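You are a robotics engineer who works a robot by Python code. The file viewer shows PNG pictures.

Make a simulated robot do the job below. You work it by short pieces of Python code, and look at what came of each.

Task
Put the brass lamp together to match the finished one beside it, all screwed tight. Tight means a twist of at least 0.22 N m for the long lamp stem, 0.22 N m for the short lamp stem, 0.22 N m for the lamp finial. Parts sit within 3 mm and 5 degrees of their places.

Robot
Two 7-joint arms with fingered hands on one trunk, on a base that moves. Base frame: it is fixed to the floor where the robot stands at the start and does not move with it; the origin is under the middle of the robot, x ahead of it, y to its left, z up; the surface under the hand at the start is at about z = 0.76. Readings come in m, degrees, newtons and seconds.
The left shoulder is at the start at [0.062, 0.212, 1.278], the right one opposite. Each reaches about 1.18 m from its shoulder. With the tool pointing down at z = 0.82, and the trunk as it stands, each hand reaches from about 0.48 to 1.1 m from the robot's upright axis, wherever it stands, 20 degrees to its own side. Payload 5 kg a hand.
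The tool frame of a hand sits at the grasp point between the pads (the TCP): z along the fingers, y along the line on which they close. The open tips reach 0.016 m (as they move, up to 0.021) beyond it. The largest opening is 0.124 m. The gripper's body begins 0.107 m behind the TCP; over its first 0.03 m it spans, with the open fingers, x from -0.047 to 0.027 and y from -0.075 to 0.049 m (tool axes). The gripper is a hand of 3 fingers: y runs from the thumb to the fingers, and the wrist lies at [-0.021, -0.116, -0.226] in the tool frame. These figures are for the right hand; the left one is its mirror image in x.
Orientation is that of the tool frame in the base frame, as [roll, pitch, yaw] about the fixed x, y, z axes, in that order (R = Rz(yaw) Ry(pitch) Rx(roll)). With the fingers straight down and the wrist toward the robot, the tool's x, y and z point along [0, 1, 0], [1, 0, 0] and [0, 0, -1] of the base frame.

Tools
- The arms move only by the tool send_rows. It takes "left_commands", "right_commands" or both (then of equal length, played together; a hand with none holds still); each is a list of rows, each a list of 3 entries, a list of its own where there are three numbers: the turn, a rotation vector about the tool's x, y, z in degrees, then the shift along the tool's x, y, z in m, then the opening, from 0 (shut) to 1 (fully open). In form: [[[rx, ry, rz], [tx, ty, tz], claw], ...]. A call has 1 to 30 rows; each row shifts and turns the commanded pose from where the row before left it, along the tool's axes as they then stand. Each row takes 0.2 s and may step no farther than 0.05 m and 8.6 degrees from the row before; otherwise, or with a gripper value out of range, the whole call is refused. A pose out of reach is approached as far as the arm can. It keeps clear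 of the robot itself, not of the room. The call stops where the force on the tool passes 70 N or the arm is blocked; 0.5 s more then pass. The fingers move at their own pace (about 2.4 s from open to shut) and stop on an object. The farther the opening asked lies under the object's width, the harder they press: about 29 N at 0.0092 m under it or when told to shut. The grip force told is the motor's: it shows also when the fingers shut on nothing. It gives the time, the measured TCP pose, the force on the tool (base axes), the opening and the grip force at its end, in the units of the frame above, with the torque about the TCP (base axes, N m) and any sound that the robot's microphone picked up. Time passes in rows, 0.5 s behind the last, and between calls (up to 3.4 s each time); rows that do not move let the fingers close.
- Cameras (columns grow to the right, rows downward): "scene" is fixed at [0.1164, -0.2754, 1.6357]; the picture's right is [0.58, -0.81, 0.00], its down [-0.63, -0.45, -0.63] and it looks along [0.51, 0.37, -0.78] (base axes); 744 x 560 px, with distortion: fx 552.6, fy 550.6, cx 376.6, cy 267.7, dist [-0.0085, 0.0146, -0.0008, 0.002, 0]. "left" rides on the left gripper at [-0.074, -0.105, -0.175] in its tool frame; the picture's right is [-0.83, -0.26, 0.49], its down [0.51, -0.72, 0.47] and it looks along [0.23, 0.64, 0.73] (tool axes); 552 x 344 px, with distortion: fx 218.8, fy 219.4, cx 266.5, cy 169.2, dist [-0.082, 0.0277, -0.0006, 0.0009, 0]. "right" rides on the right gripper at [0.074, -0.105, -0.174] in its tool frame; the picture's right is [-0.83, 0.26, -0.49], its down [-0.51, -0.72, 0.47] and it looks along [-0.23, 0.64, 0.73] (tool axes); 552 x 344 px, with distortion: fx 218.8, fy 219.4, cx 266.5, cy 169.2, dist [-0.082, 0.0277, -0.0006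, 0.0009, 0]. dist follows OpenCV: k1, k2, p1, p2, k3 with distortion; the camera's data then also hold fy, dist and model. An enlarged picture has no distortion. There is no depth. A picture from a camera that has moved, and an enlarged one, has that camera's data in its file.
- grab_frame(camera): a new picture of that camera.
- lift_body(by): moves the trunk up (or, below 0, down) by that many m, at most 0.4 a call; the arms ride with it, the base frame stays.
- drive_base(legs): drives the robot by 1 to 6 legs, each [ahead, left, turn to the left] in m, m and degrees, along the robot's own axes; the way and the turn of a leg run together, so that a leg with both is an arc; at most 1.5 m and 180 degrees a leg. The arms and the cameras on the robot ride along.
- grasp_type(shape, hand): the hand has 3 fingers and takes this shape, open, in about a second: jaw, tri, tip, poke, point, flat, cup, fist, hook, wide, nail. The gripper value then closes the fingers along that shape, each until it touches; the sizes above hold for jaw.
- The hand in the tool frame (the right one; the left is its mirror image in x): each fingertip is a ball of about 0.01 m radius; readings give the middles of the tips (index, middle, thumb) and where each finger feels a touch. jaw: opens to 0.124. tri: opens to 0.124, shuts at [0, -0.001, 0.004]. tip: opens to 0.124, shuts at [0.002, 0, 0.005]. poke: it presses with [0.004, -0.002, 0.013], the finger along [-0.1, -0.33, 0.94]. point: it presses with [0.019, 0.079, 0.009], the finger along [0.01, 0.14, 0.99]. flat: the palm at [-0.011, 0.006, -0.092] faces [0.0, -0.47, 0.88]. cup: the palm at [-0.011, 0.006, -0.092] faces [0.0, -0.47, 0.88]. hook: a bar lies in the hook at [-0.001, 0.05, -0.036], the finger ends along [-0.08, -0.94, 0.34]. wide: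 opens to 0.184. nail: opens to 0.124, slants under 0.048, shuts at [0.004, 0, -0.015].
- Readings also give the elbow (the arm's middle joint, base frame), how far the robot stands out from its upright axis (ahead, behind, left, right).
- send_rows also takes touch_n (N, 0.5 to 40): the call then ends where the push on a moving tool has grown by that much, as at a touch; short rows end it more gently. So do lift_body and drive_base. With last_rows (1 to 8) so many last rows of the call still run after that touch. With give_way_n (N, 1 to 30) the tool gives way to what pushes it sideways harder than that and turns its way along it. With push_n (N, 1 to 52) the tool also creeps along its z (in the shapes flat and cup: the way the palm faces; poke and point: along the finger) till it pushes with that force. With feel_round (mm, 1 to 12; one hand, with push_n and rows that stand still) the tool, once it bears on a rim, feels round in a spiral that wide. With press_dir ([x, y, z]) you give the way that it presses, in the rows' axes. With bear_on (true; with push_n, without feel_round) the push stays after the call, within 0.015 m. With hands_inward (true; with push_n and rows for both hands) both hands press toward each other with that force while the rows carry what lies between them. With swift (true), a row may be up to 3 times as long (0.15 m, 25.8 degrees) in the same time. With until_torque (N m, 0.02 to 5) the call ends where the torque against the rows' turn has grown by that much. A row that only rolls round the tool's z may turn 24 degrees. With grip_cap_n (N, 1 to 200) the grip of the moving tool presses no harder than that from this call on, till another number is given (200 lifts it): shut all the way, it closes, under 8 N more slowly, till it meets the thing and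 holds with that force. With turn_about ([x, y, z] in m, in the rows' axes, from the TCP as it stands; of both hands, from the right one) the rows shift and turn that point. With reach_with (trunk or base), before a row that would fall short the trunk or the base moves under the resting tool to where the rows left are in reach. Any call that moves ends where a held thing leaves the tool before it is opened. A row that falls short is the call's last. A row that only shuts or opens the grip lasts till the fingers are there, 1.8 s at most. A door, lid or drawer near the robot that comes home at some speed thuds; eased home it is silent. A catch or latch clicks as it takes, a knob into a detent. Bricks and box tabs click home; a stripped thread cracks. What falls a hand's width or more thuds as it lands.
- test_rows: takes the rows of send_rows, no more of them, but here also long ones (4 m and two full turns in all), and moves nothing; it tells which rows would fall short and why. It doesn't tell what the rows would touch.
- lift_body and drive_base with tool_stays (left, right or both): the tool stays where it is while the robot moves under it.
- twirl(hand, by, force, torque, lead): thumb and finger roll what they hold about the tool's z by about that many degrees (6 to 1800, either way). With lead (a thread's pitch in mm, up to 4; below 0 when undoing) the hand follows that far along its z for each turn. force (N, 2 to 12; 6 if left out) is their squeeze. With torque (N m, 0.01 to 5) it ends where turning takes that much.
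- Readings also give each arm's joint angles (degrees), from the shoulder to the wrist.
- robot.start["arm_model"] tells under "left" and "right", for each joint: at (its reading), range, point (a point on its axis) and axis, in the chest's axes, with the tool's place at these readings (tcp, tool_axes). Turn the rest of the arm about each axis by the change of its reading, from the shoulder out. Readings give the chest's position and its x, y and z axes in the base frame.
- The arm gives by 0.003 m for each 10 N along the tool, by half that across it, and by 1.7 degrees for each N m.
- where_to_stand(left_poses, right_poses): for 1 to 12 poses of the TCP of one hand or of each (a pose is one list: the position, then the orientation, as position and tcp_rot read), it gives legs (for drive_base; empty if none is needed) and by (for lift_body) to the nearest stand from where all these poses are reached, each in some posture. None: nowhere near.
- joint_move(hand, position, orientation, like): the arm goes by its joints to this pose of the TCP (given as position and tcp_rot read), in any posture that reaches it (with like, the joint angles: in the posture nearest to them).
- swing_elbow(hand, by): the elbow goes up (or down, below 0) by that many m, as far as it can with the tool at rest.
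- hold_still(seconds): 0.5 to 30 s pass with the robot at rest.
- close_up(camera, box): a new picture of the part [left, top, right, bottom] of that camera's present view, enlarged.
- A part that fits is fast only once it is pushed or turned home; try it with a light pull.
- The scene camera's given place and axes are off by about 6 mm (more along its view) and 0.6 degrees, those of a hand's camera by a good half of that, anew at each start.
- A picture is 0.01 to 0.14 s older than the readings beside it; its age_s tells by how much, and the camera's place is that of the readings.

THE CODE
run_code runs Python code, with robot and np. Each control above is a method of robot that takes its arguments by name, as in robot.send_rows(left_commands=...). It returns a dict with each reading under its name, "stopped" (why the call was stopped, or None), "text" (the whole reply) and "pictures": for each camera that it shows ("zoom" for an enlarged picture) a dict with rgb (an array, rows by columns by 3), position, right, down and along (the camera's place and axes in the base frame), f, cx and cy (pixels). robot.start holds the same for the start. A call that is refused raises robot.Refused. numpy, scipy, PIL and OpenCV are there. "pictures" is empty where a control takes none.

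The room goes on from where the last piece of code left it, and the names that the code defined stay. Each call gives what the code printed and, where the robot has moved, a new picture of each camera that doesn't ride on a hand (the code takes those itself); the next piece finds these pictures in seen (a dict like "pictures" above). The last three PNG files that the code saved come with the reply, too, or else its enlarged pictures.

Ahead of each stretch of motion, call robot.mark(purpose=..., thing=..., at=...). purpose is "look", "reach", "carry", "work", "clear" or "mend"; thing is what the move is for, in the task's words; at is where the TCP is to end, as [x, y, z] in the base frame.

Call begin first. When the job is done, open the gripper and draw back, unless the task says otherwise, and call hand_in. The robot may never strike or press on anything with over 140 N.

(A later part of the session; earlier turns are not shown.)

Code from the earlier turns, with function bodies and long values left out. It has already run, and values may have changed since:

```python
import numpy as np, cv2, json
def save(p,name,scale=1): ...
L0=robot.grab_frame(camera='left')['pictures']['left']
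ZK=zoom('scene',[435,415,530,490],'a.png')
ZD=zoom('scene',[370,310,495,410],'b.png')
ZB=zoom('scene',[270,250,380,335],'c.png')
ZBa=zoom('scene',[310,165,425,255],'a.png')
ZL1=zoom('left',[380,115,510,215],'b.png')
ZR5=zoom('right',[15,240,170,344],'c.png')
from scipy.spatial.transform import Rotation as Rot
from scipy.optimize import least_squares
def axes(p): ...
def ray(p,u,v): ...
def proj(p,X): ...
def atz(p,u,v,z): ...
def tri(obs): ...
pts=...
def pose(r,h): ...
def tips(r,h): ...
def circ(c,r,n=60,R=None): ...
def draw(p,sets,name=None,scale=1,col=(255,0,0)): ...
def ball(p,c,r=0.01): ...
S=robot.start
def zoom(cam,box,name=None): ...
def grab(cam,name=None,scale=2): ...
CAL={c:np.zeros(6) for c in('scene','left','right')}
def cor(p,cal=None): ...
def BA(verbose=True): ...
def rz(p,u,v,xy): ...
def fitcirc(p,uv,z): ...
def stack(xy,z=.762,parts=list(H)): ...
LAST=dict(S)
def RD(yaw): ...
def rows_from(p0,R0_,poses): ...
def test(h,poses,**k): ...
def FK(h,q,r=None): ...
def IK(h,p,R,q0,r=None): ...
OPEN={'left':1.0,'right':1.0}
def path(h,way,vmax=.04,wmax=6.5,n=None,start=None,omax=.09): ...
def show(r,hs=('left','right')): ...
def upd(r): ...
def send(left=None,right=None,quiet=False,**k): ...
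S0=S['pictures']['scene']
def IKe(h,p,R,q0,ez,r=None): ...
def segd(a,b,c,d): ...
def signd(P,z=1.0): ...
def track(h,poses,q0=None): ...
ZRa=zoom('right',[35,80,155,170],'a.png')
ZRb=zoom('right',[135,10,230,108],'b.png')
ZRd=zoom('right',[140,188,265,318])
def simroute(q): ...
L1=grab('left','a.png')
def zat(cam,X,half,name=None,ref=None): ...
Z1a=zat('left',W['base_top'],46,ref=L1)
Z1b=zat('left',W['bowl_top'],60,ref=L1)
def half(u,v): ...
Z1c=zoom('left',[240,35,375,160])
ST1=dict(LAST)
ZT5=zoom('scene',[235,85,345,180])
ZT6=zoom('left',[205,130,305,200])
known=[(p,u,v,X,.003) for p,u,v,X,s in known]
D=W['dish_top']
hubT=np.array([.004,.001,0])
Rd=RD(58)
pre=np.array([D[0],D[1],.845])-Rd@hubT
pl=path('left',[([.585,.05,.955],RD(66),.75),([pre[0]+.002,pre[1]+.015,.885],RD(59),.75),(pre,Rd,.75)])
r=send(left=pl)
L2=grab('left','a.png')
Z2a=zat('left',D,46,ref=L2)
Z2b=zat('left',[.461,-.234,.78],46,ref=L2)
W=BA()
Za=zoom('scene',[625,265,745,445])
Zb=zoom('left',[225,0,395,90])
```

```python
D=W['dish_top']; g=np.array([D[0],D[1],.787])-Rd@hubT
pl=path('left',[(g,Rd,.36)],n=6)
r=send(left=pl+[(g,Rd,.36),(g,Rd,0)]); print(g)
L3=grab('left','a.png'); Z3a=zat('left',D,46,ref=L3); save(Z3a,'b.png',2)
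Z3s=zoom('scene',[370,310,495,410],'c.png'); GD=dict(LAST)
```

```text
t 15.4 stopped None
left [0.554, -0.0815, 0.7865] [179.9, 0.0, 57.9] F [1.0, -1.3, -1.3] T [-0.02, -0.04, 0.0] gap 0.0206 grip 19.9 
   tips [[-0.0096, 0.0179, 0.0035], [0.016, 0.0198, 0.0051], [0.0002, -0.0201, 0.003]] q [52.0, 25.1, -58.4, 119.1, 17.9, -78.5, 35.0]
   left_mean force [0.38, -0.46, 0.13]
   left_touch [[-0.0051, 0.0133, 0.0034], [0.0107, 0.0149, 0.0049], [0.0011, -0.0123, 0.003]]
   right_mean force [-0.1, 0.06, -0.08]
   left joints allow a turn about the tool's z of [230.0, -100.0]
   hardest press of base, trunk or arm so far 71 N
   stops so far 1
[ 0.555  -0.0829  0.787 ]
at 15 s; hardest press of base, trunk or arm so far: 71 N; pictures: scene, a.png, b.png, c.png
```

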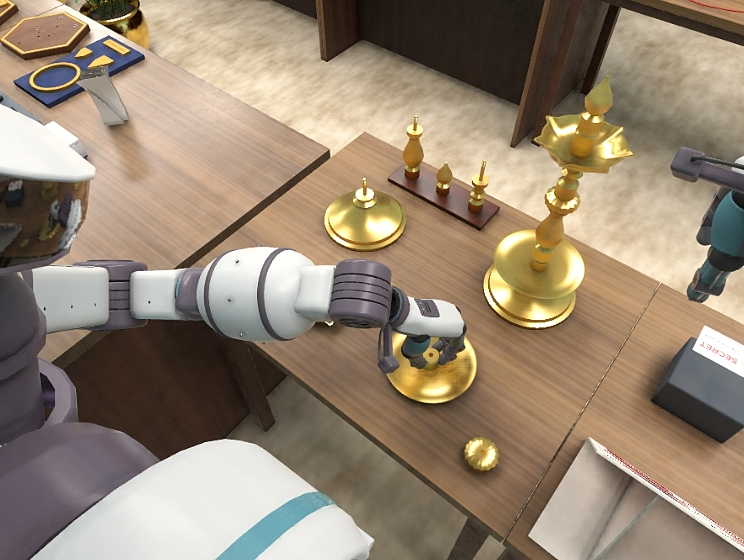

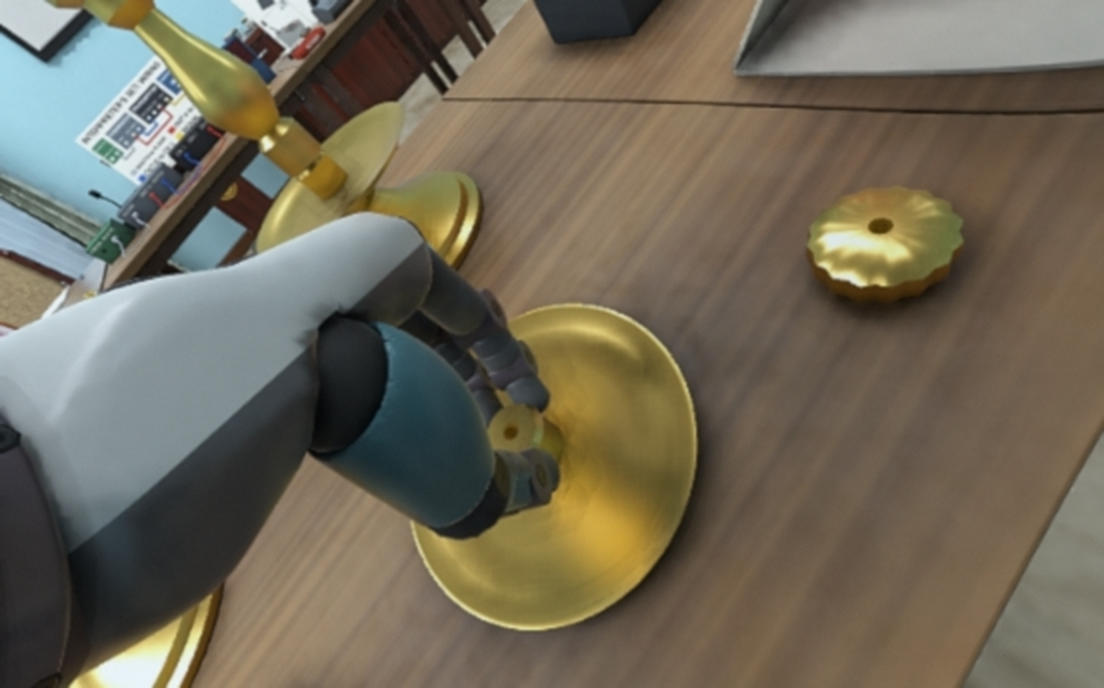

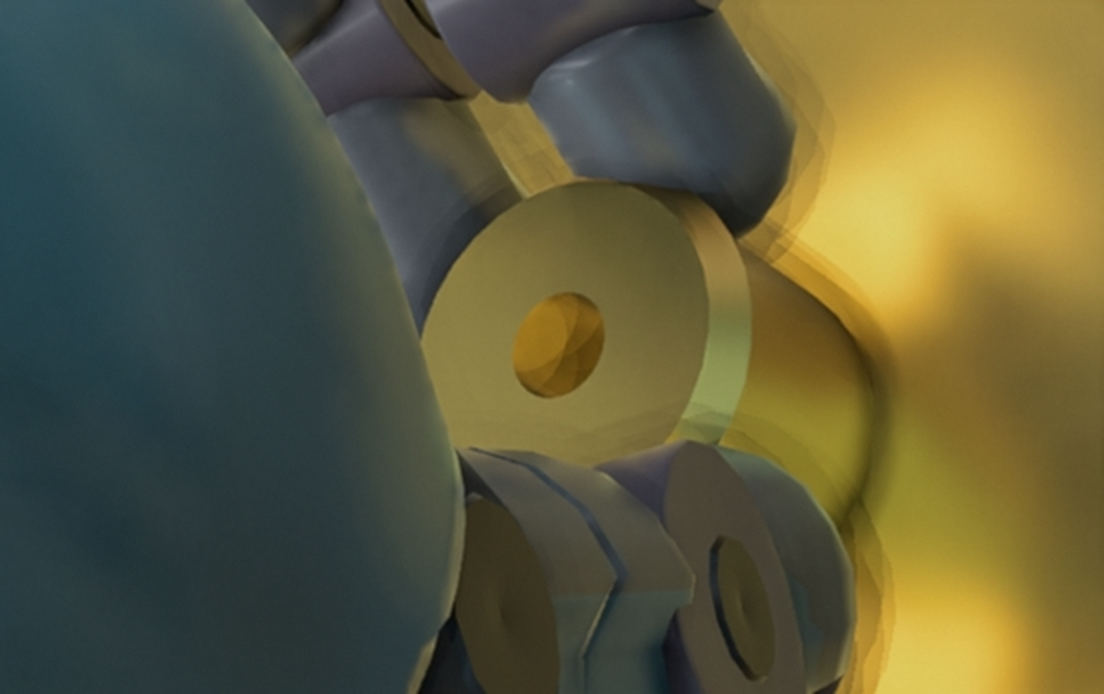

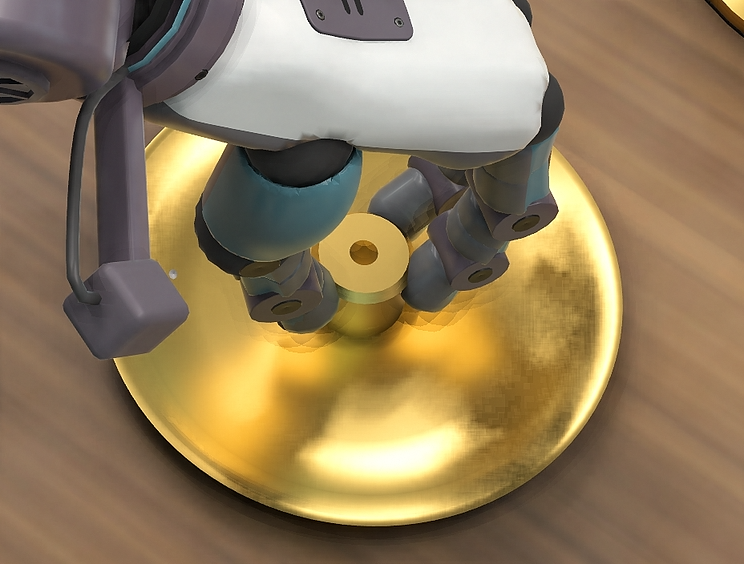

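```python
Z3k=zat('left',W['knob_top'],46,ref=L3); 
def intool(X,r=None,h='left'):
    p,R=pose(r or LAST,h); return R.T@(np.array(X)-p)
def fromtool(x,r=None,h='left'):
    p,R=pose(r or LAST,h); return R@np.array(x)+p
def touchcirc(r):
    P=np.array(r['left_touch'])[:,:2]; A=np.c_[2*P,np.ones(len(P))]; s=np.linalg.lstsq(A,(P**2).sum(1),rcond=None)[0]; return s[:2],np.sqrt(s[2]+s[0]**2+s[1]**2)
X,e=tri([(cor(Z3a),*half(559,345)),(cor(Z3s),364,252)]); print(X,e,intool(X),touchcirc(GD))
for z in (.792,): print(intool(atz(cor(Z3a),*half(559,345),z)),intool(atz(cor(Z3s),364,252,z)))
hubT=np.array([.0040,.0020,0])
AX=(W['base_tip']+W['base_top'])/2
pre=np.array([AX[0],AX[1],.919])-Rd@hubT
p0,_=pose(LAST,'left')
pl=path('left',[(p0+[.002,.003,.04],Rd,0),([.61,.0,.915],Rd,0),([.70,.125,.94],Rd,0),(pre+[-.006,-.008,.012],Rd,0),(pre,Rd,0)],vmax=.035)
robot.mark(purpose='carry',thing='lamp drip dish',at=[float(pre[0]),float(pre[1]),.868])
r=send(left=pl+[pl[-1]]); print(pre)
L4=grab('left','a.png'); Z4a=zat('left',fromtool([.004,.002,-.005]),46,ref=L4); save(Z4a,'b.png',2)
Z4s=zat('scene',[AX[0],AX[1],.86],75,'c.png')
```

```text
[ 0.5573 -0.0797  0.7923] [0.0, 0.0] [ 0.0033  0.0019 -0.0058] (array([0.004, 0.002]), np.float64(0.014557996465937532))
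[ 0.0035  0.002  -0.0055] [ 0.0034  0.0019 -0.0055]
t 19.1 stopped None
left [0.7657, 0.2141, 0.9188] [-180.0, 0.1, 58.3] F [0.1, 0.0, -4.7] T [-0.03, 0.02, -0.01] gap 0.0174 grip 29.4 
   tips [[-0.0103, 0.0186, 0.0047], [0.0159, 0.0189, 0.0054], [0.0, -0.0183, 0.0028]] q [64.0, 43.1, -36.3, 102.0, 55.1, -72.1, 4.9]
   left_touch [[-0.0059, 0.0134, 0.0055], [0.0104, 0.0138, 0.004], [0.001, -0.0106, 0.0029]]
   left joints allow a turn about the tool's z of [180.0, -80.0]
   hardest press of base, trunk or arm so far 71 N
   stops so far 1
[0.7645 0.2147 0.919 ]
at 19 s; hardest press of base, trunk or arm so far: 71 N; pictures: scene, a.png, b.png, c.png
```

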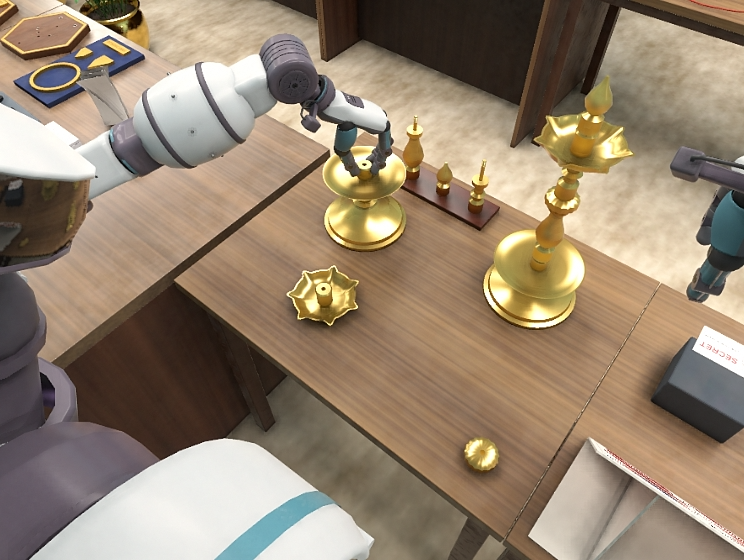

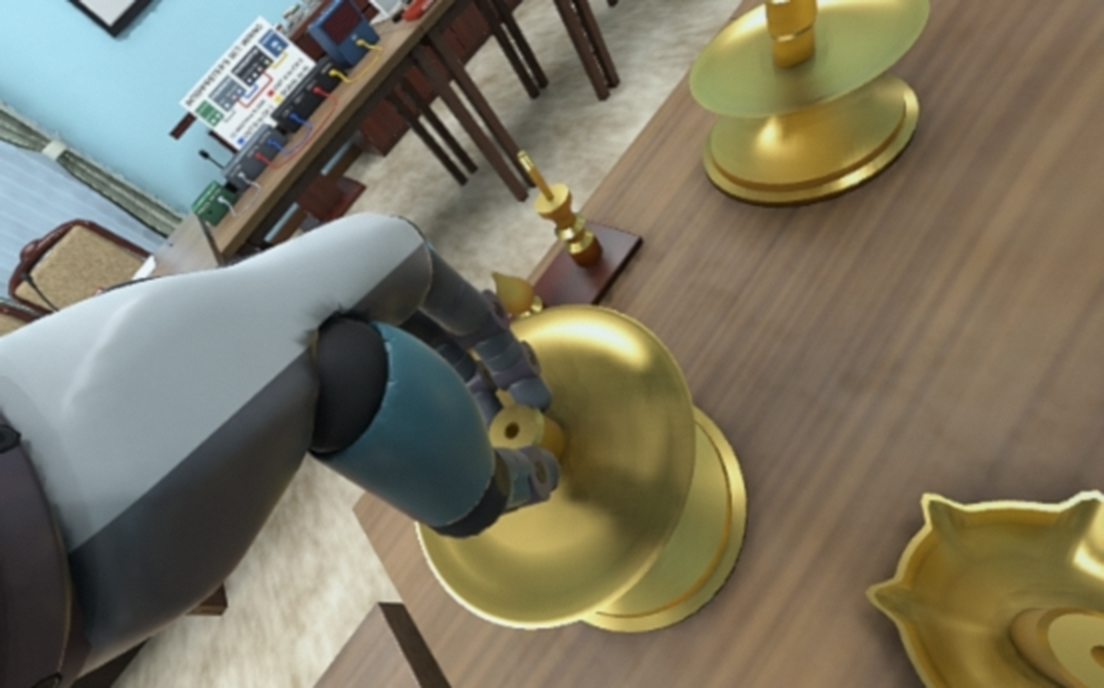

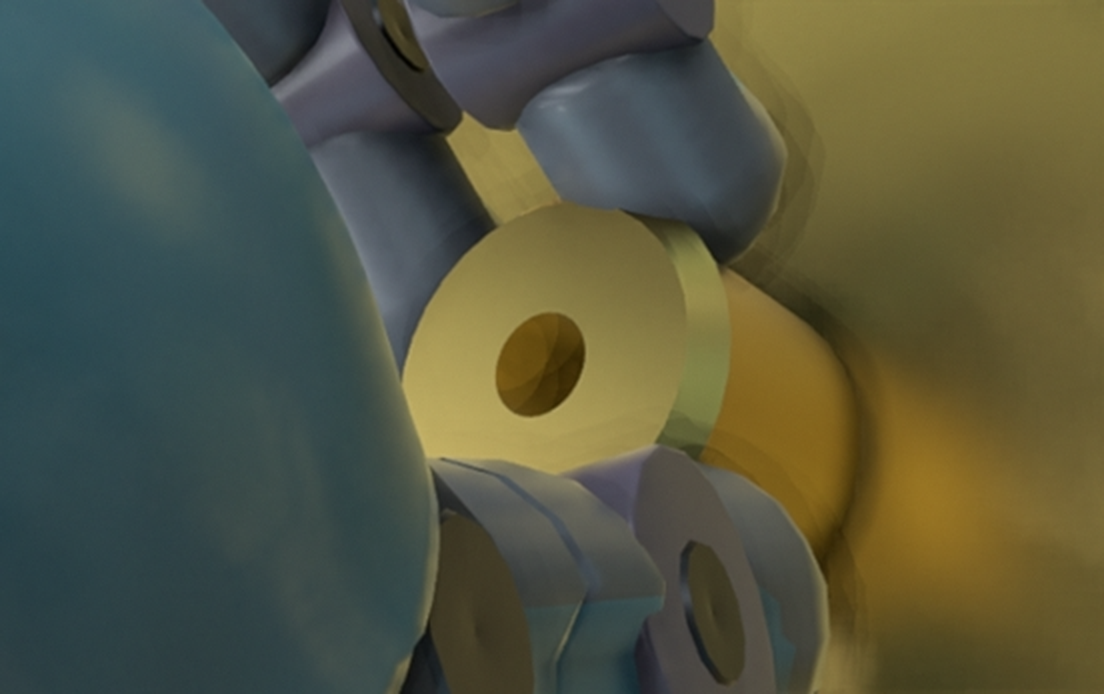

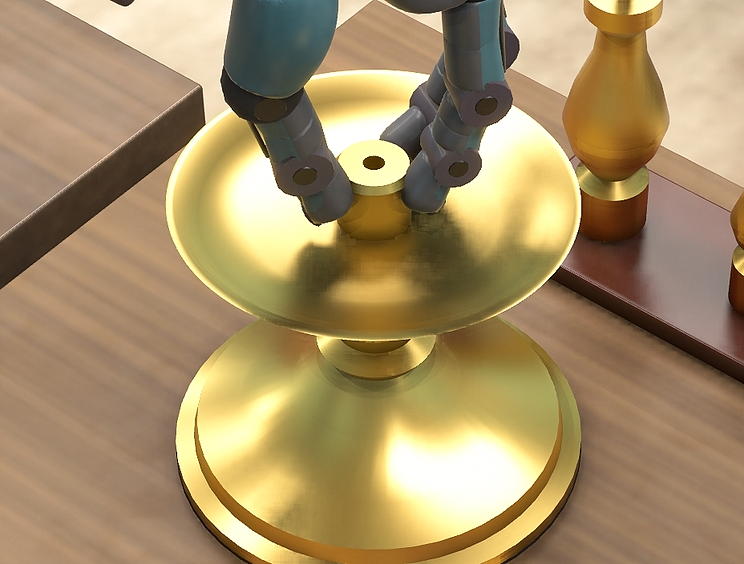

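```python
from scipy.ndimage import map_coordinates, gaussian_filter
def tiltR(a,b): # axis direction (a,b,1)
    n=np.array([a,b,1.]);n/=np.linalg.norm(n); v=np.cross([0,0,1.],n); s=np.linalg.norm(v)
    return Rot.from_rotvec(v/s*np.arcsin(s)).as_matrix() if s>1e-12 else np.eye(3)
def edges(p,c,r,R=None,win=6,n=120,thr=4):
    q=cor(p); im=p.get('_g')
    if im is None: im=p['_g']=gaussian_filter(np.asarray(p['rgb']).astype(float),(0.8,0.8,0))
    U=proj(q,circ(c,r,n,R)); T=np.roll(U,-1,0)-np.roll(U,1,0); N=np.c_[T[:,1],-T[:,0]]; N/=np.linalg.norm(N,axis=1)[:,None]
    s=np.arange(-win,win+.01,.25); out=[]
    for u,nn in zip(U,N):
        X=u+s[:,None]*nn
        if X.min()<2 or X[:,0].max()>im.shape[1]-3 or X[:,1].max()>im.shape[0]-3: continue
        v=np.stack([map_coordinates(im[...,k],[X[:,1],X[:,0]],order=1) for k in range(3)],1)
        g=np.linalg.norm(np.gradient(v,.25,axis=0),axis=1); g=gaussian_filter(g,1.5); i=g.argmax()
        if g[i]>thr and 1<i<len(s)-2: out.append(X[i])
    return np.array(out)
def cres(p,E,c,r,R=None):
    q=cor(p); n=(np.eye(3) if R is None else R)[:,2]; o=q['position']
    key=('_rays',E.tobytes(),CAL[p['cam']].tobytes())
    if p.get('_k')!=key: p['_k']=key; p['_d']=np.array([ray(q,*e)[1] for e in E])
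    d=p['_d']; t=((c-o)@n)/(d@n); X=o+d*t[:,None]
    return (np.linalg.norm(X-c,axis=1)-r)*1000
def fitring(pics,c,r,free=(1,1,1,1,1,1),ab=(0,0),wins=(8,4,2.5),name=None):
    x=np.r_[c,r,ab].astype(float); fr=np.array(free,bool)
    for w in wins:
        Es=[edges(p,x[:3],x[3],tiltR(*x[4:]),win=w) for p in pics]
        def f(y):
            z=x.copy();z[fr]=y; return np.concatenate([cres(p,E,z[:3],z[3],tiltR(*z[4:])) for p,E in zip(pics,Es)])
        o=least_squares(f,x[fr],loss='cauchy',f_scale=.3,x_scale=np.array([1e-3]*4+[1e-2]*2)[fr]); x[fr]=o.x
    print('ring c',x[:3],'r',round(x[3],4),'tilt deg',np.degrees(x[4:]).round(2),'n',len(o.fun),'med',np.median(abs(o.fun)).round(2))
    return x
Z4r=zoom('left',[195,145,385,320])
x0=fitring([ZD,ZRd,ZR5],[D[0],D[1],.775],.0815,free=(1,1,1,1,0,0))
X,e=tri([(cor(Z4a),*half(540.5,364)),(cor(Z4s),373.5,162.5)]); print('hub top',X,e,intool(X))
for p_,uv in((Z4a,half(540.5,364)),(Z4s,(373.5,162.5))): print(atz(cor(p_),*uv,.9188+.0055))
dz=D[2]-x0[2]
x1=fitring([Z4r,Z4s],X-[0,0,dz],x0[3],free=(1,1,1,0,1,1),wins=(12,6,3))
xb=fitring([Z4r,Z4s,ZBa,ZL1,ZRb],[AX[0],AX[1],.763],.088,free=(1,1,1,1,0,0))
draw(cor(Z4r),[circ(x1[:3],x1[3],90,tiltR(*x1[4:])),circ(xb[:3],xb[3],90)],'a.png',2);draw(cor(Z4s),[circ(x1[:3],x1[3],90,tiltR(*x1[4:])),circ(xb[:3],xb[3],90)],'b.png',1.5)
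print(AX)
```

```text
ring c [ 0.5578 -0.0803  0.775 ] r 0.0819 tilt deg [0. 0.] n 289 med 0.15
hub top [0.7719 0.2187 0.9196] [0.2, 0.2] [ 0.0072  0.0029 -0.0008]
[0.7685 0.2184 0.9243]
[0.7674 0.2154 0.9243]
ring c [0.769  0.217  0.9039] r 0.0819 tilt deg [2.06 0.43] n 185 med 0.17
ring c [0.7699 0.218  0.7618] r 0.0881 tilt deg [0. 0.] n 253 med 0.17
[0.7684 0.217  0.8637]
at 19 s; hardest press of base, trunk or arm so far: 71 N; pictures: a.png, b.png
```

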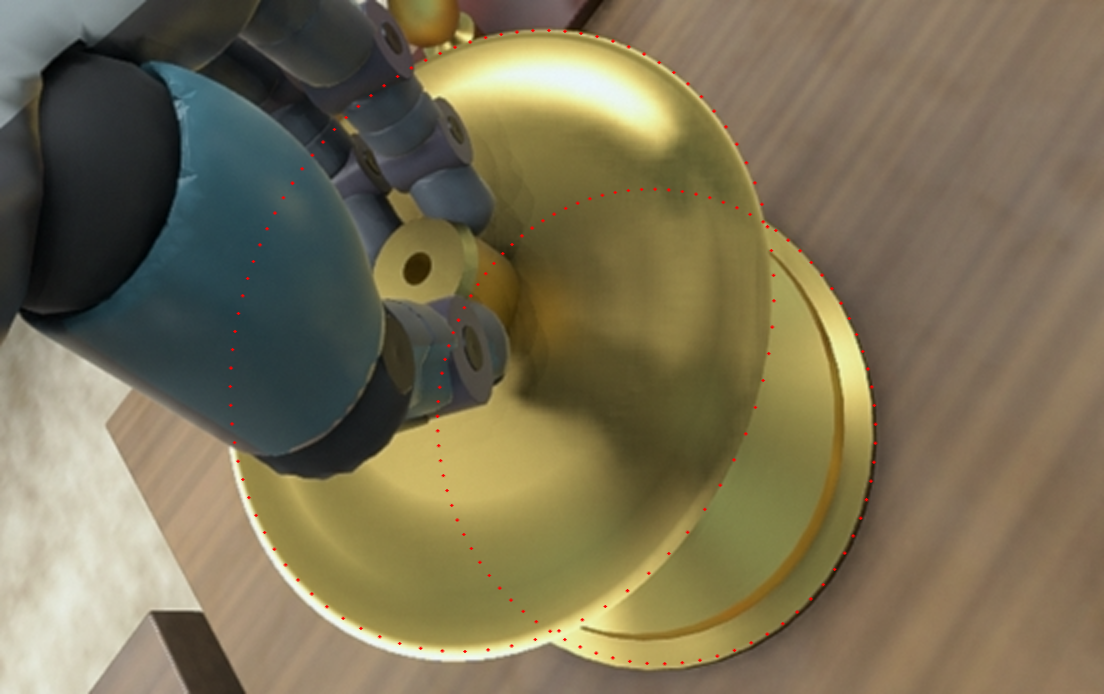

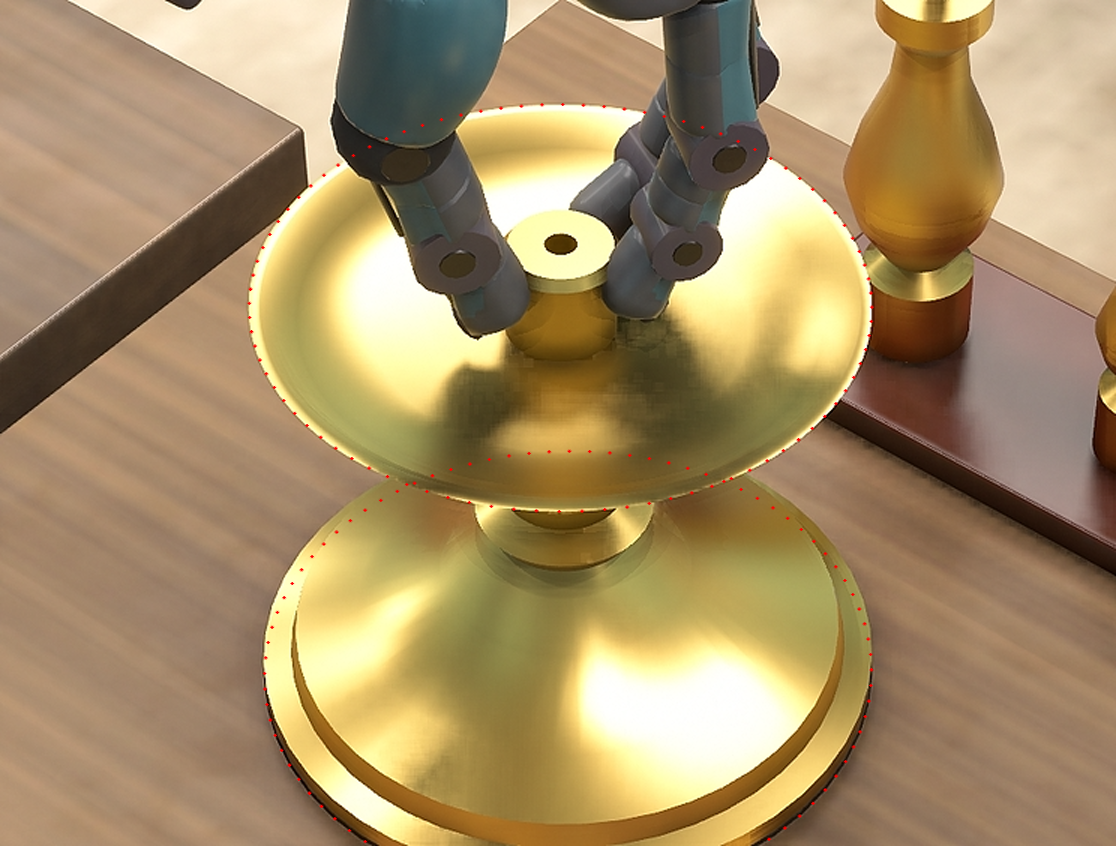

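```python
g_=robot.grab_frame(camera='left'); print(g_['text']); print(g_.keys())
def camtool(p,r):
    P,R=pose(r,'left'); return R.T@(p['position']-P), (axes(p)@R)
for p_,r_ in((L0,S),(L1,ST1),(L3,GD),(Z3a,GD),(L4,LAST),(Z4a,LAST),(Z4r,LAST),(g_['pictures']['left'],LAST)):
    a,b=camtool(p_,r_); print(p_['position'],a,b[2],b[0],p_['age_s'])
```

```text
taken
dict_keys(['stopped', 'text', 'taken', 'pictures'])
[0.5859 0.4071 1.2411] [-0.0729 -0.1072 -0.1749] [0.2319 0.6427 0.7301] [-0.8296 -0.2612  0.4935] 0.017
[0.5369 0.2461 1.1755] [-0.0753 -0.104  -0.1761] [0.234  0.6413 0.7307] [-0.8304 -0.2591  0.4933] 0.049
[ 0.4254 -0.0897  0.962 ] [-0.0753 -0.1043 -0.1757] [0.2321 0.6419 0.7309] [-0.8288 -0.2628  0.494 ] 0.041
[ 0.4254 -0.0897  0.962 ] [-0.0753 -0.1043 -0.1757] [0.2321 0.6419 0.7309] [-0.8288 -0.2628  0.494 ] 0.041
[0.6373 0.2085 1.095 ] [-0.0725 -0.1063 -0.1761] [0.2299 0.6416 0.7318] [-0.8308 -0.2623  0.491 ] 0.036
[0.6373 0.2085 1.095 ] [-0.0725 -0.1063 -0.1761] [0.2299 0.6416 0.7318] [-0.8308 -0.2623  0.491 ] 0.036
[0.6373 0.2085 1.095 ] [-0.0725 -0.1063 -0.1761] [0.2299 0.6416 0.7318] [-0.8308 -0.2623  0.491 ] 0.036
[0.6373 0.2085 1.095 ] [-0.0725 -0.1063 -0.1761] [0.2299 0.6416 0.7318] [-0.8308 -0.2623  0.491 ] 0.036
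at 19 s; hardest press of base, trunk or arm so far: 71 N; pictures: none, as the robot has not moved
```

```python
R2=grab('right','a.png')
Z4c=zoom('left',[235,65,335,165]); save(Z4c,'b.png',2)
Z4d=zoom('left',[420,235,552,344]); save(Z4d,'c.png',2)
```

```text
at 19 s; hardest press of base, trunk or arm so far: 71 N; pictures: a.png, b.png, c.png
```

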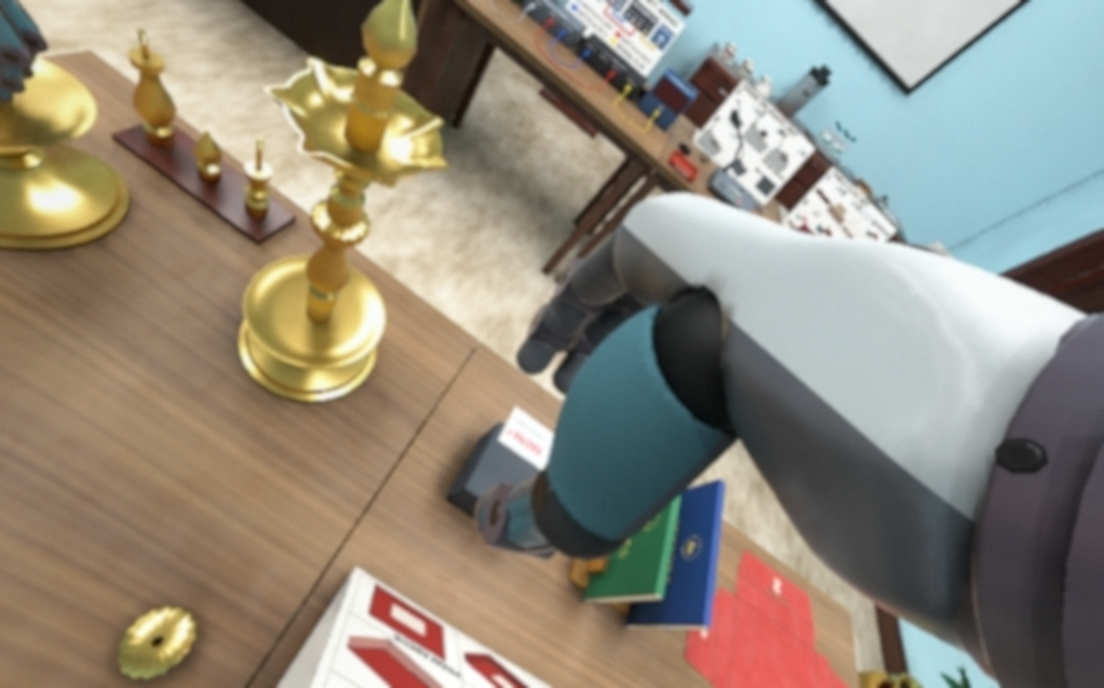

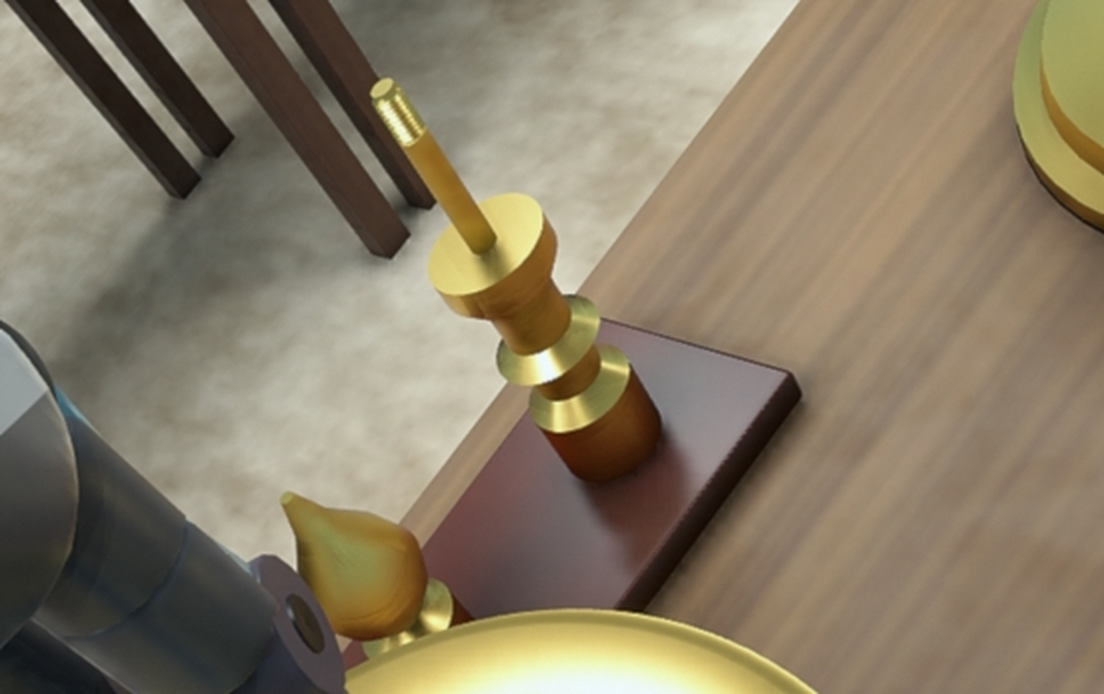

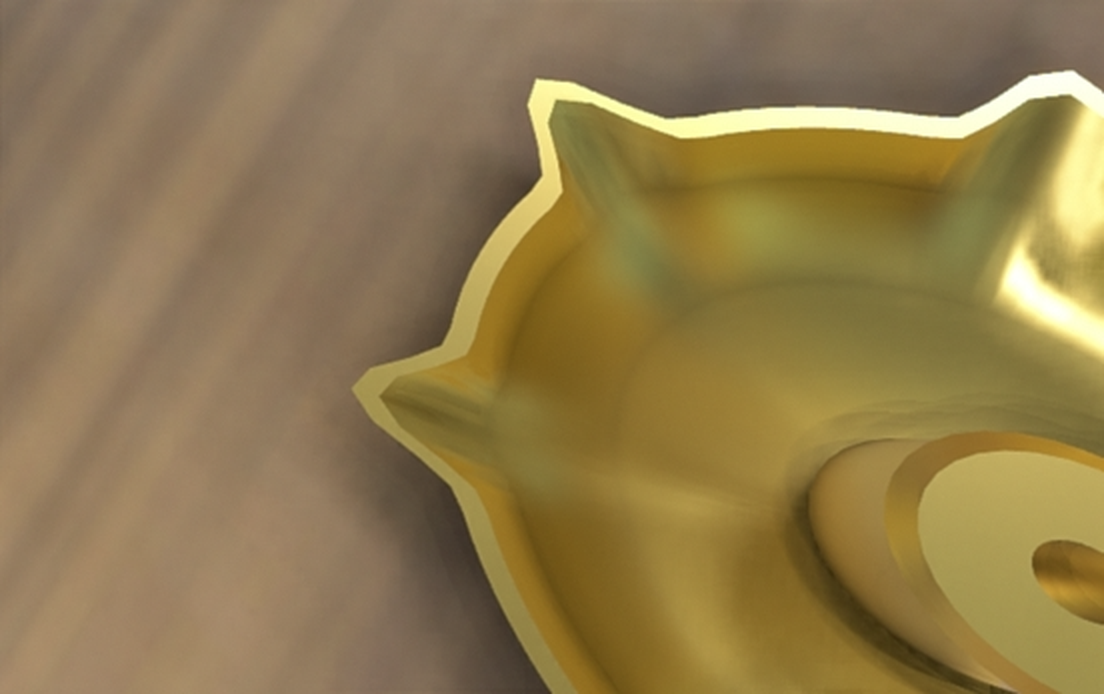

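```python
PN={}
def pid(p): return None if p['cam']=='scene' else (p['cam'],)+tuple(np.round(p['position'],4))
def cor(p,cal=None,pn=None):
    d=(cal or CAL)[p['cam']]+(PN if pn is None else pn).get(pid(p),np.zeros(6))
    M=p.get('_M')
    if M is None: M=p['_M']=axes(p)
    q={k:p[k] for k in('f','fy','cx','cy','dist','rgb','cam') if k in p}; q['position']=np.array(p['position'])+M.T@d[:3]
    M2=(M.T@Rot.from_rotvec(d[3:]).as_matrix()).T
    q['right'],q['down'],q['along']=M2; return q
def cres(p,E,c,r,R=None):
    q=cor(p); n=(np.eye(3) if R is None else R)[:,2]; o=q['position']
    d=np.c_[(E[:,0]-p['cx'])/p['f'],(E[:,1]-p['cy'])/p['f'],np.ones(len(E))]@np.array([q['right'],q['down'],q['along']])
    t=((c-o)@n)/(d@n); X=o+d*t[:,None]
    return (np.linalg.norm(X-c,axis=1)-r)*1000
def BA(verbose=True,only=None):
    names=[n for n in pts if len(pts[n])>1]; cams=['scene','left','right']
    ids=sorted({pid(p) for n in names for p,_,_ in pts[n]}-{None})
    X0=[tri([(cor(p),u,v) for p,u,v in pts[n]])[0] for n in names]
    x0=np.concatenate([CAL[c] for c in cams]+X0+[PN.get(i,np.zeros(6)) for i in ids]); k0=18+3*len(names)
    def res(x):
        cal={c:x[6*i:6*i+6] for i,c in enumerate(cams)}; pn={i:x[k0+6*j:k0+6*j+6] for j,i in enumerate(ids)}; r=[]; cache={}
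        def C(p):
            if id(p) not in cache:
                q=cor(p,cal,pn); cache[id(p)]=(q,np.array([q['right'],q['down'],q['along']]))
            return cache[id(p)]
        def pr(p,X):
            q,M=C(p)
            if 'dist' in q: return proj(q,X)[0],np.linalg.norm(X-q['position'])
            c=M@(X-q['position']); return np.array([c[0]/c[2]*q['f']+q['cx'],c[1]/c[2]*q['f']+q['cy']]),np.linalg.norm(c)
        for i,n in enumerate(names):
            X=x[18+3*i:21+3*i]; loose=3 if n.startswith(('rack','table')) else 1
            for p,u,v in pts[n]:
                uv,D_=pr(p,X); r+=list((uv-[u,v])/(loose*np.hypot(.8,0.00015*p['f']/D_)))
        for p,u,v,X,sg in known:
            uv,D_=pr(p,X); r+=list((uv-[u,v])/(sg*p['f']/D_))
        for c in cams:
            k=1 if c=='scene' else .55
            r+=list(cal[c]/(k*np.array([.004,.004,.007,.007,.007,.007])))
        for i in ids: r+=list(pn[i]/np.array([.0008]*3+[.002]*3))
        return np.array(r)
    o=least_squares(res,x0,x_scale=1e-3,loss='soft_l1',f_scale=2,max_nfev=12)
    for i,c in enumerate(cams): CAL[c]=o.x[6*i:6*i+6].copy()
    for j,i in enumerate(ids): PN[i]=o.x[k0+6*j:k0+6*j+6].copy()
    cov=np.linalg.inv(o.jac.T@o.jac); sd=np.sqrt(np.diag(cov))
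    W={n:o.x[18+3*i:21+3*i] for i,n in enumerate(names)}
    if verbose:
        for i,c in enumerate(cams): print(c,(CAL[c][:3]*1000).round(1),np.degrees(CAL[c][3:]).round(2))
        for i in ids[-12:]: print('  pose',np.array(i[1:]),(PN[i][:3]*1000).round(1),np.degrees(PN[i][3:]).round(2))
        for i,n in enumerate(names):
            if only is None or n in only: print(n,W[n],(sd[18+3*i:21+3*i]*1000).round(1),tri([(cor(p),u,v) for p,u,v in pts[n]])[1])
        print('cost',o.cost)
    return W
pts['short_tip'].append((Z4c,*half(382,88))); pts['short_top'].append((Z4c,*half(486,244))); pts['fin_tip'].append((Z4c,*half(287,497)))
pts['rackB'].append((Z4c,*half(790,373)))
pts['bowl_t4']+=[(Z4d,*half(1073,70)),(Z1b,*half(858,6))]
pts['bowl_t5']=[(ZB,435,101),(Z4d,*half(536,78)),(ZRa,418,69)]
pts['bowl_t6']=[(ZB,229,139),(Z4d,*half(352,389)),(ZRa,235,24),(Z1b,*half(53,123))]
pts['hub4']=[(Z4a,*half(540.5,364)),(Z4s,373.5,162.5)]
pts['hub3']=[(Z3a,*half(559,345)),(Z3s,364,252)]
W=BA()
xb=fitring([Z4r],[.769,.2175,.763],.088,free=(1,1,0,0,0,0)); xb=fitring([Z4s,ZBa],[.769,.2175,.763],.088,free=(1,1,0,0,0,0))
x0=fitring([ZD,ZRd,ZR5],[D[0],D[1],.775],.0815,free=(1,1,1,1,0,0))
x1=fitring([Z4r,Z4s],W['hub4']-[0,0,.017],x0[3],free=(1,1,1,0,1,1),wins=(12,6,3))
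print('sign top',tri([(cor(R2),*half(357,568)),(cor(S0),597,456)]))
```

```text
scene [ 2.  -1.1 -1.2] [-0.65  0.16  0.05]
left [ 0.6 -3.5 -1.4] [-0.38  0.4   0.2 ]
right [2.8 1.4 4.4] [-0.2   0.13  0.48]
  pose [ 0.4254 -0.0897  0.962 ] [-0.1  0.  -0. ] [-0. -0.  0.]
  pose [ 0.4272 -0.0903  1.021 ] [-0.5 -0.6  0.8] [ 0.03 -0.03  0.03]
  pose [0.5369 0.2461 1.1755] [-0.1  0.2  3.6] [-0.03 -0.06  0.02]
  pose [0.5859 0.4071 1.2411] [ 0.1 -0.7  2. ] [-0.04 -0.08  0.03]
  pose [0.6373 0.2085 1.095 ] [ 0.7  0.2 -9.3] [-0.14  0.17 -0.01]
  pose [ 0.4374 -0.0553  1.0922] [-0.1  0.   0.3] [-0.03  0.04  0.  ]
  pose [ 0.5646 -0.1099  1.2285] [ 0.4  0.1 -0.1] [ 0.03  0.   -0.  ]
base_tip [0.769  0.2169 0.8843] [1.6 1.1 1.8] [0.1, 0.3, 0.5, 0.7, 0.4]
base_top [0.7684 0.2166 0.843 ] [1.7 1.1 1.9] [0.2, 0.6, 0.2, 0.6, 0.4]
long_tip [0.9358 0.2077 0.938 ] [2.  1.2 1.9] [0.1, 0.7, 0.6, 0.4, 0.4]
long_top [0.9362 0.2076 0.9041] [2.1 1.2 2. ] [0.3, 0.1, 0.2, 0.2]
fin_tip [0.9317 0.1229 0.8595] [2.1 1.2 2.1] [0.3, 0.4, 0.7, 0.5, 1.1, 0.4, 1.0]
short_tip [0.9266 0.0379 0.9124] [2.1 1.1 2. ] [0.9, 0.8, 0.6, 0.7, 0.7, 1.5]
short_top [0.9262 0.0382 0.861 ] [2.2 1.2 2.1] [0.3, 0.3, 0.4, 0.8, 1.5]
rackA [0.899  0.2484 0.772 ] [2.5 1.6 2.7] [0.7, 1.0, 0.6, 0.6, 0.4, 0.6]
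rackB [0.8839 0.0014 0.7767] [2.6 1.5 2.8] [2.1, 0.5, 2.0, 0.6, 2.8]
dish_top [ 0.5585 -0.0805  0.792 ] [1.5 1.  2.2] [0.1, 0.1, 0.2, 0.2]
tablecorner [1.011  0.397  0.7647] [5.  4.2 4.5] [1.3, 2.0, 0.4, 0.5]
bowl_top [0.5536 0.1542 0.8044] [1.4 1.2 2.1] [0.3, 0.1, 0.1]
bowl_t1 [0.5654 0.0836 0.7878] [2.4 2.1 4.6] [0.2, 0.2]
bowl_t2 [0.5077 0.1025 0.7826] [1.5 1.4 2.8] [0.1, 0.1]
bowl_t3 [0.4836 0.1601 0.7836] [1.4 1.4 2.5] [0.3, 0.3]
bowl_t4 [0.5683 0.0965 0.839 ] [4.6 4.7 3.5] [10.0, 14.0, 10.0, 13.7]
knob_top [ 0.4601 -0.235   0.7882] [1.5 1.2 2.6] [0.0, 0.0]
bowl_t5 [0.6035 0.1512 0.825 ] [2.  3.5 3.4] [12.3, 16.5, 6.0]
bowl_t6 [0.6035 0.1989 0.7991] [5.  5.3 4.4] [28.9, 24.7, 24.5, 28.8]
hub4 [0.7702 0.2195 0.9191] [2.4 1.3 2.6] [1.1, 1.1]
hub3 [ 0.5576 -0.0801  0.7923] [3.1 1.3 5.1] [0.0, 0.0]
cost 1714.6174612366344
ring c [0.7658 0.2155 0.763 ] r 0.088 tilt deg [0. 0.] n 38 med 0.61
ring c [0.7693 0.2169 0.763 ] r 0.088 tilt deg [0. 0.] n 119 med 0.09
ring c [ 0.5584 -0.0806  0.7746] r 0.082 tilt deg [0. 0.] n 288 med 0.17
ring c [0.7674 0.2153 0.9058] r 0.082 tilt deg [2.3  0.46] n 140 med 0.23
sign top (array([ 0.5982, -0.3806,  0.7085]), [10.4, 10.4])
at 19 s; hardest press of base, trunk or arm so far: 71 N; pictures: none, as the robot has not moved
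```

```python
PN.clear(); CAL['left']=np.r_[np.array([0,-1.46,1.87])/1000,np.radians([-.165,.457,.13])]
sc={'bowl_t1':(590,381),'bowl_t2':(410,501),'bowl_t3':(193,457),'bowl_t4':(595,208),'bowl_t5':(435,101),'bowl_t6':(229,139),'bowl_t7':(117,293)}
for n,uv in sc.items(): pts[n]=[(ZB,*uv)]
cand=[(ZRa,454,290),(ZRa,253,331),(ZRa,45,232),(ZRa,508,179),(ZRa,418,69),(ZRa,235,24),(ZRa,52,81),(Z4d,*half(1073,70)),(Z4d,*half(536,78)),(Z4d,*half(352,389)),(Z1b,*half(858,6)),(Z1b,*half(53,123)),(Z1b,*half(85,498))]
for p_,u,v in cand:
    X=atz(cor(p_),u,v,.784); ds={n:np.linalg.norm(atz(cor(ZB),*uv,.784)-X) for n,uv in sc.items()}; n=min(ds,key=ds.get); print(n,round(ds[n]*1000,1),end='; ')
    if ds[n]<.006: pts[n].append((p_,u,v))
print()
W=BA()
xb=fitring([Z4r],[.769,.2175,.763],.088,free=(1,1,0,0,0,0)); xb=fitring([Z4s,ZBa],[.769,.2175,.763],.088,free=(1,1,0,0,0,0))
x0=fitring([ZD,ZRd,ZR5],[D[0],D[1],.775],.0815,free=(1,1,1,1,0,0))
x1=fitring([Z4r,Z4s],W['hub4']-[0,0,.017],x0[3],free=(1,1,1,0,1,1),wins=(12,6,3))
```

```text
bowl_t1 0.8; bowl_t2 0.5; bowl_t3 1.0; bowl_t4 0.6; bowl_t5 1.8; bowl_t6 1.3; bowl_t7 1.9; bowl_t1 2.2; bowl_t4 1.2; bowl_t5 2.0; bowl_t1 4.1; bowl_t5 2.4; bowl_t6 1.7; 
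scene [ 4.1 -0.8 -3.3] [-0.63  0.04  0.04]
left [ 2.2 -1.8  2.2] [-0.01  0.08  0.31]
right [3.  1.5 4.1] [-0.11  0.15  0.36]
  pose [ 0.4254 -0.0897  0.962 ] [-0.3  0.1 -0. ] [-0.01 -0.02  0.  ]
  pose [ 0.4272 -0.0903  1.021 ] [-0.2 -0.2  0. ] [ 0.03 -0.02  0.02]
  pose [0.5369 0.2461 1.1755] [-0.3  0.9  0.2] [-0.08 -0.02  0.02]
  pose [0.5859 0.4071 1.2411] [ 0.5 -0.6  0.5] [0.01 0.02 0.  ]
  pose [0.6373 0.2085 1.095 ] [ 0.6 -0.4 -0.5] [0.06 0.04 0.02]
  pose [ 0.4374 -0.0553  1.0922] [-0.1  0.1  0.2] [-0.07  0.03  0.01]
  pose [ 0.5646 -0.1099  1.2285] [ 0.4  0.1 -0.1] [0.04 0.01 0.07]
base_tip [0.7696 0.2177 0.8839] [1.5 1.  1.7] [0.2, 0.1, 0.4, 0.7, 0.3]
base_top [0.7691 0.2175 0.8424] [1.5 1.  1.8] [0.1, 0.2, 0.4, 0.5, 0.1]
long_tip [0.9357 0.2079 0.9386] [1.8 1.1 1.8] [0.2, 0.5, 0.5, 0.1, 0.3]
long_top [0.9362 0.2079 0.9047] [1.9 1.2 1.8] [0.2, 0.2, 0.2, 0.3]
fin_tip [0.932  0.1231 0.86  ] [1.9 1.1 1.9] [0.2, 0.1, 0.7, 0.5, 0.9, 0.4, 0.1]
short_tip [0.9271 0.0383 0.9122] [1.9 1.1 1.8] [0.5, 0.3, 0.1, 0.4, 0.1, 0.4]
short_top [0.9271 0.0387 0.8607] [1.9 1.1 1.9] [0.2, 0.3, 0.5, 0.4, 0.6]
rackA [0.9004 0.2492 0.7716] [2.3 1.5 2.6] [0.6, 0.6, 0.5, 0.4, 0.8, 0.3]
rackB [0.8863 0.0018 0.7755] [2.3 1.4 2.6] [1.6, 0.6, 1.7, 0.6, 0.2]
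dish_top [ 0.5589 -0.0809  0.7914] [1.4 1.  2. ] [0.1, 0.1, 0.2, 0.1]
tablecorner [1.0125 0.3986 0.7643] [4.9 4.1 4.4] [1.2, 0.5, 0.5, 0.5]
bowl_top [0.5542 0.1554 0.8026] [1.3 1.  1.9] [0.1, 0.1, 0.1]
bowl_t1 [0.5664 0.0847 0.7854] [1.3 1.  1.9] [0.4, 0.4, 0.1, 0.1]
bowl_t2 [0.5078 0.1029 0.7815] [1.4 1.3 2.5] [0.0, 0.0]
bowl_t3 [0.4836 0.1608 0.7824] [1.3 1.2 2.2] [0.1, 0.1]
bowl_t4 [0.6171 0.1206 0.7839] [1.4 1.  1.9] [0.2, 0.2, 0.2]
knob_top [ 0.4617 -0.2355  0.784 ] [1.4 1.1 2.2] [0.0, 0.0]
bowl_t5 [0.6205 0.1832 0.7851] [1.4 1.  1.9] [0.2, 0.3, 0.2, 0.2]
bowl_t6 [0.5742 0.2243 0.7841] [1.3 1.1 1.9] [0.1, 0.1, 0.2]
hub4 [0.7689 0.2164 0.9233] [1.6 1.  1.8] [0.0, 0.0]
hub3 [ 0.5577 -0.0805  0.792 ] [2.9 1.3 4.7] [0.0, 0.0]
bowl_t7 [0.5133 0.2148 0.7834] [1.3 1.3 2.2] [0.4, 0.4]
cost 30.88346759709831
ring c [0.7705 0.2177 0.763 ] r 0.088 tilt deg [0. 0.] n 56 med 0.26
ring c [0.7692 0.2174 0.763 ] r 0.088 tilt deg [0. 0.] n 114 med 0.13
ring c [ 0.559  -0.0809  0.7736] r 0.0822 tilt deg [0. 0.] n 292 med 0.18
ring c [0.768  0.2161 0.9057] r 0.0822 tilt deg [2.31 0.52] n 182 med 0.19
at 19 s; hardest press of base, trunk or arm so far: 71 N; pictures: none, as the robot has not moved
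```

```python
MOUNT_p=np.array([-.074,-.105,-.1755])
CMD={'left':(np.array([.7650,.2148,.9190]),RD(58.1)),'right':pose(LAST,'right')}
def path(h,way,vmax=.04,wmax=6.5,n=None,start=None,_old=path): return _old(h,way,vmax,wmax,n,start or CMD[h])
def send(left=None,right=None,quiet=False,**k):
    a={}; hs=[(h,ps) for h,ps in(('left',left),('right',right)) if ps is not None]
    for h,ps in hs: a[h+'_commands']=rows_from(*CMD[h],ps)
    r=upd(robot.send_rows(**a,**k))
    for h,ps in hs:
        OPEN[h]=ps[-1][2]
        if r['stopped'] is None and 'push_n' not in k: CMD[h]=(np.array(ps[-1][0]),ps[-1][1])
        else: CMD[h]=pose(r,h)
        p,R=pose(r,h); print(h,'read-cmd mm',((p-ps[-1][0])*1000).round(1),'deg',Rot.from_matrix(R@ps[-1][1].T).as_rotvec(degrees=True).round(2))
    if not quiet: show(r,[h for h,_ in hs])
    return r
def line(p,R,q,step,o):
    n=max(1,int(np.ceil(np.linalg.norm(np.array(q)-p)/step))); return [(p+(np.array(q)-p)*(i+1)/n,R,o) for i in range(n)]
def align(bot,ab,target):
    """pose of the tool that puts the held part's bottom point at target with its axis upright"""
    p,R=CMD['left']; Q=tiltR(*ab).T
    return np.array(target)+Q@(p-np.array(bot)),Q@R
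tip=W['base_tip']
bot=np.array([.7676,.2161,.8935])
p1,R1_=align(bot,x1[4:],[tip[0]-.0001,tip[1]-.0001,tip[2]+.004])
pl=path('left',[(p1,R1_,0)],n=3)+line(p1,R1_,p1-[0,0,.012],.003,0)+line(p1-[0,0,.012],R1_,p1-[0,0,.051],.005,0)
r=send(left=pl,touch_n=6)
Z5s=zat('scene',[AX[0],AX[1],.86],75,'a.png')
```

```text
left read-cmd mm [-0.7 -0.1  4.9] deg [-0.09  0.16  0.18]
t 23.1 stopped stopped in row 16 (left hand): the force on the tool changed by as much as was asked; the commanded pose now lies on the row's line, as far along as the tool got
left [0.7651, 0.216, 0.8672] [178.4, -1.5, 58.3] F [0.3, 0.0, -3.5] T [-0.01, 0.02, 0.01] gap 0.0184 grip 29.0 
   tips [[-0.0089, 0.0168, 0.0043], [0.0147, 0.0191, 0.0048], [0.0, -0.0183, 0.0028]] q [59.9, 42.7, -37.1, 100.9, 51.1, -66.1, 3.6]
   left_touch [[-0.0051, 0.0131, 0.0043], [0.0115, 0.015, 0.0045], [0.0009, -0.012, 0.0033]]
   left joints allow a turn about the tool's z of [180.0, -90.0]
   hardest press of base, trunk or arm so far 71 N
   stops so far 1
   stopped in row 16 (left hand) the force on the tool changed by as much as was asked; the commanded pose now lies on the row's line, as far along as the tool got
at 23 s; hardest press of base, trunk or arm so far: 71 N; pictures: scene, a.png
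```

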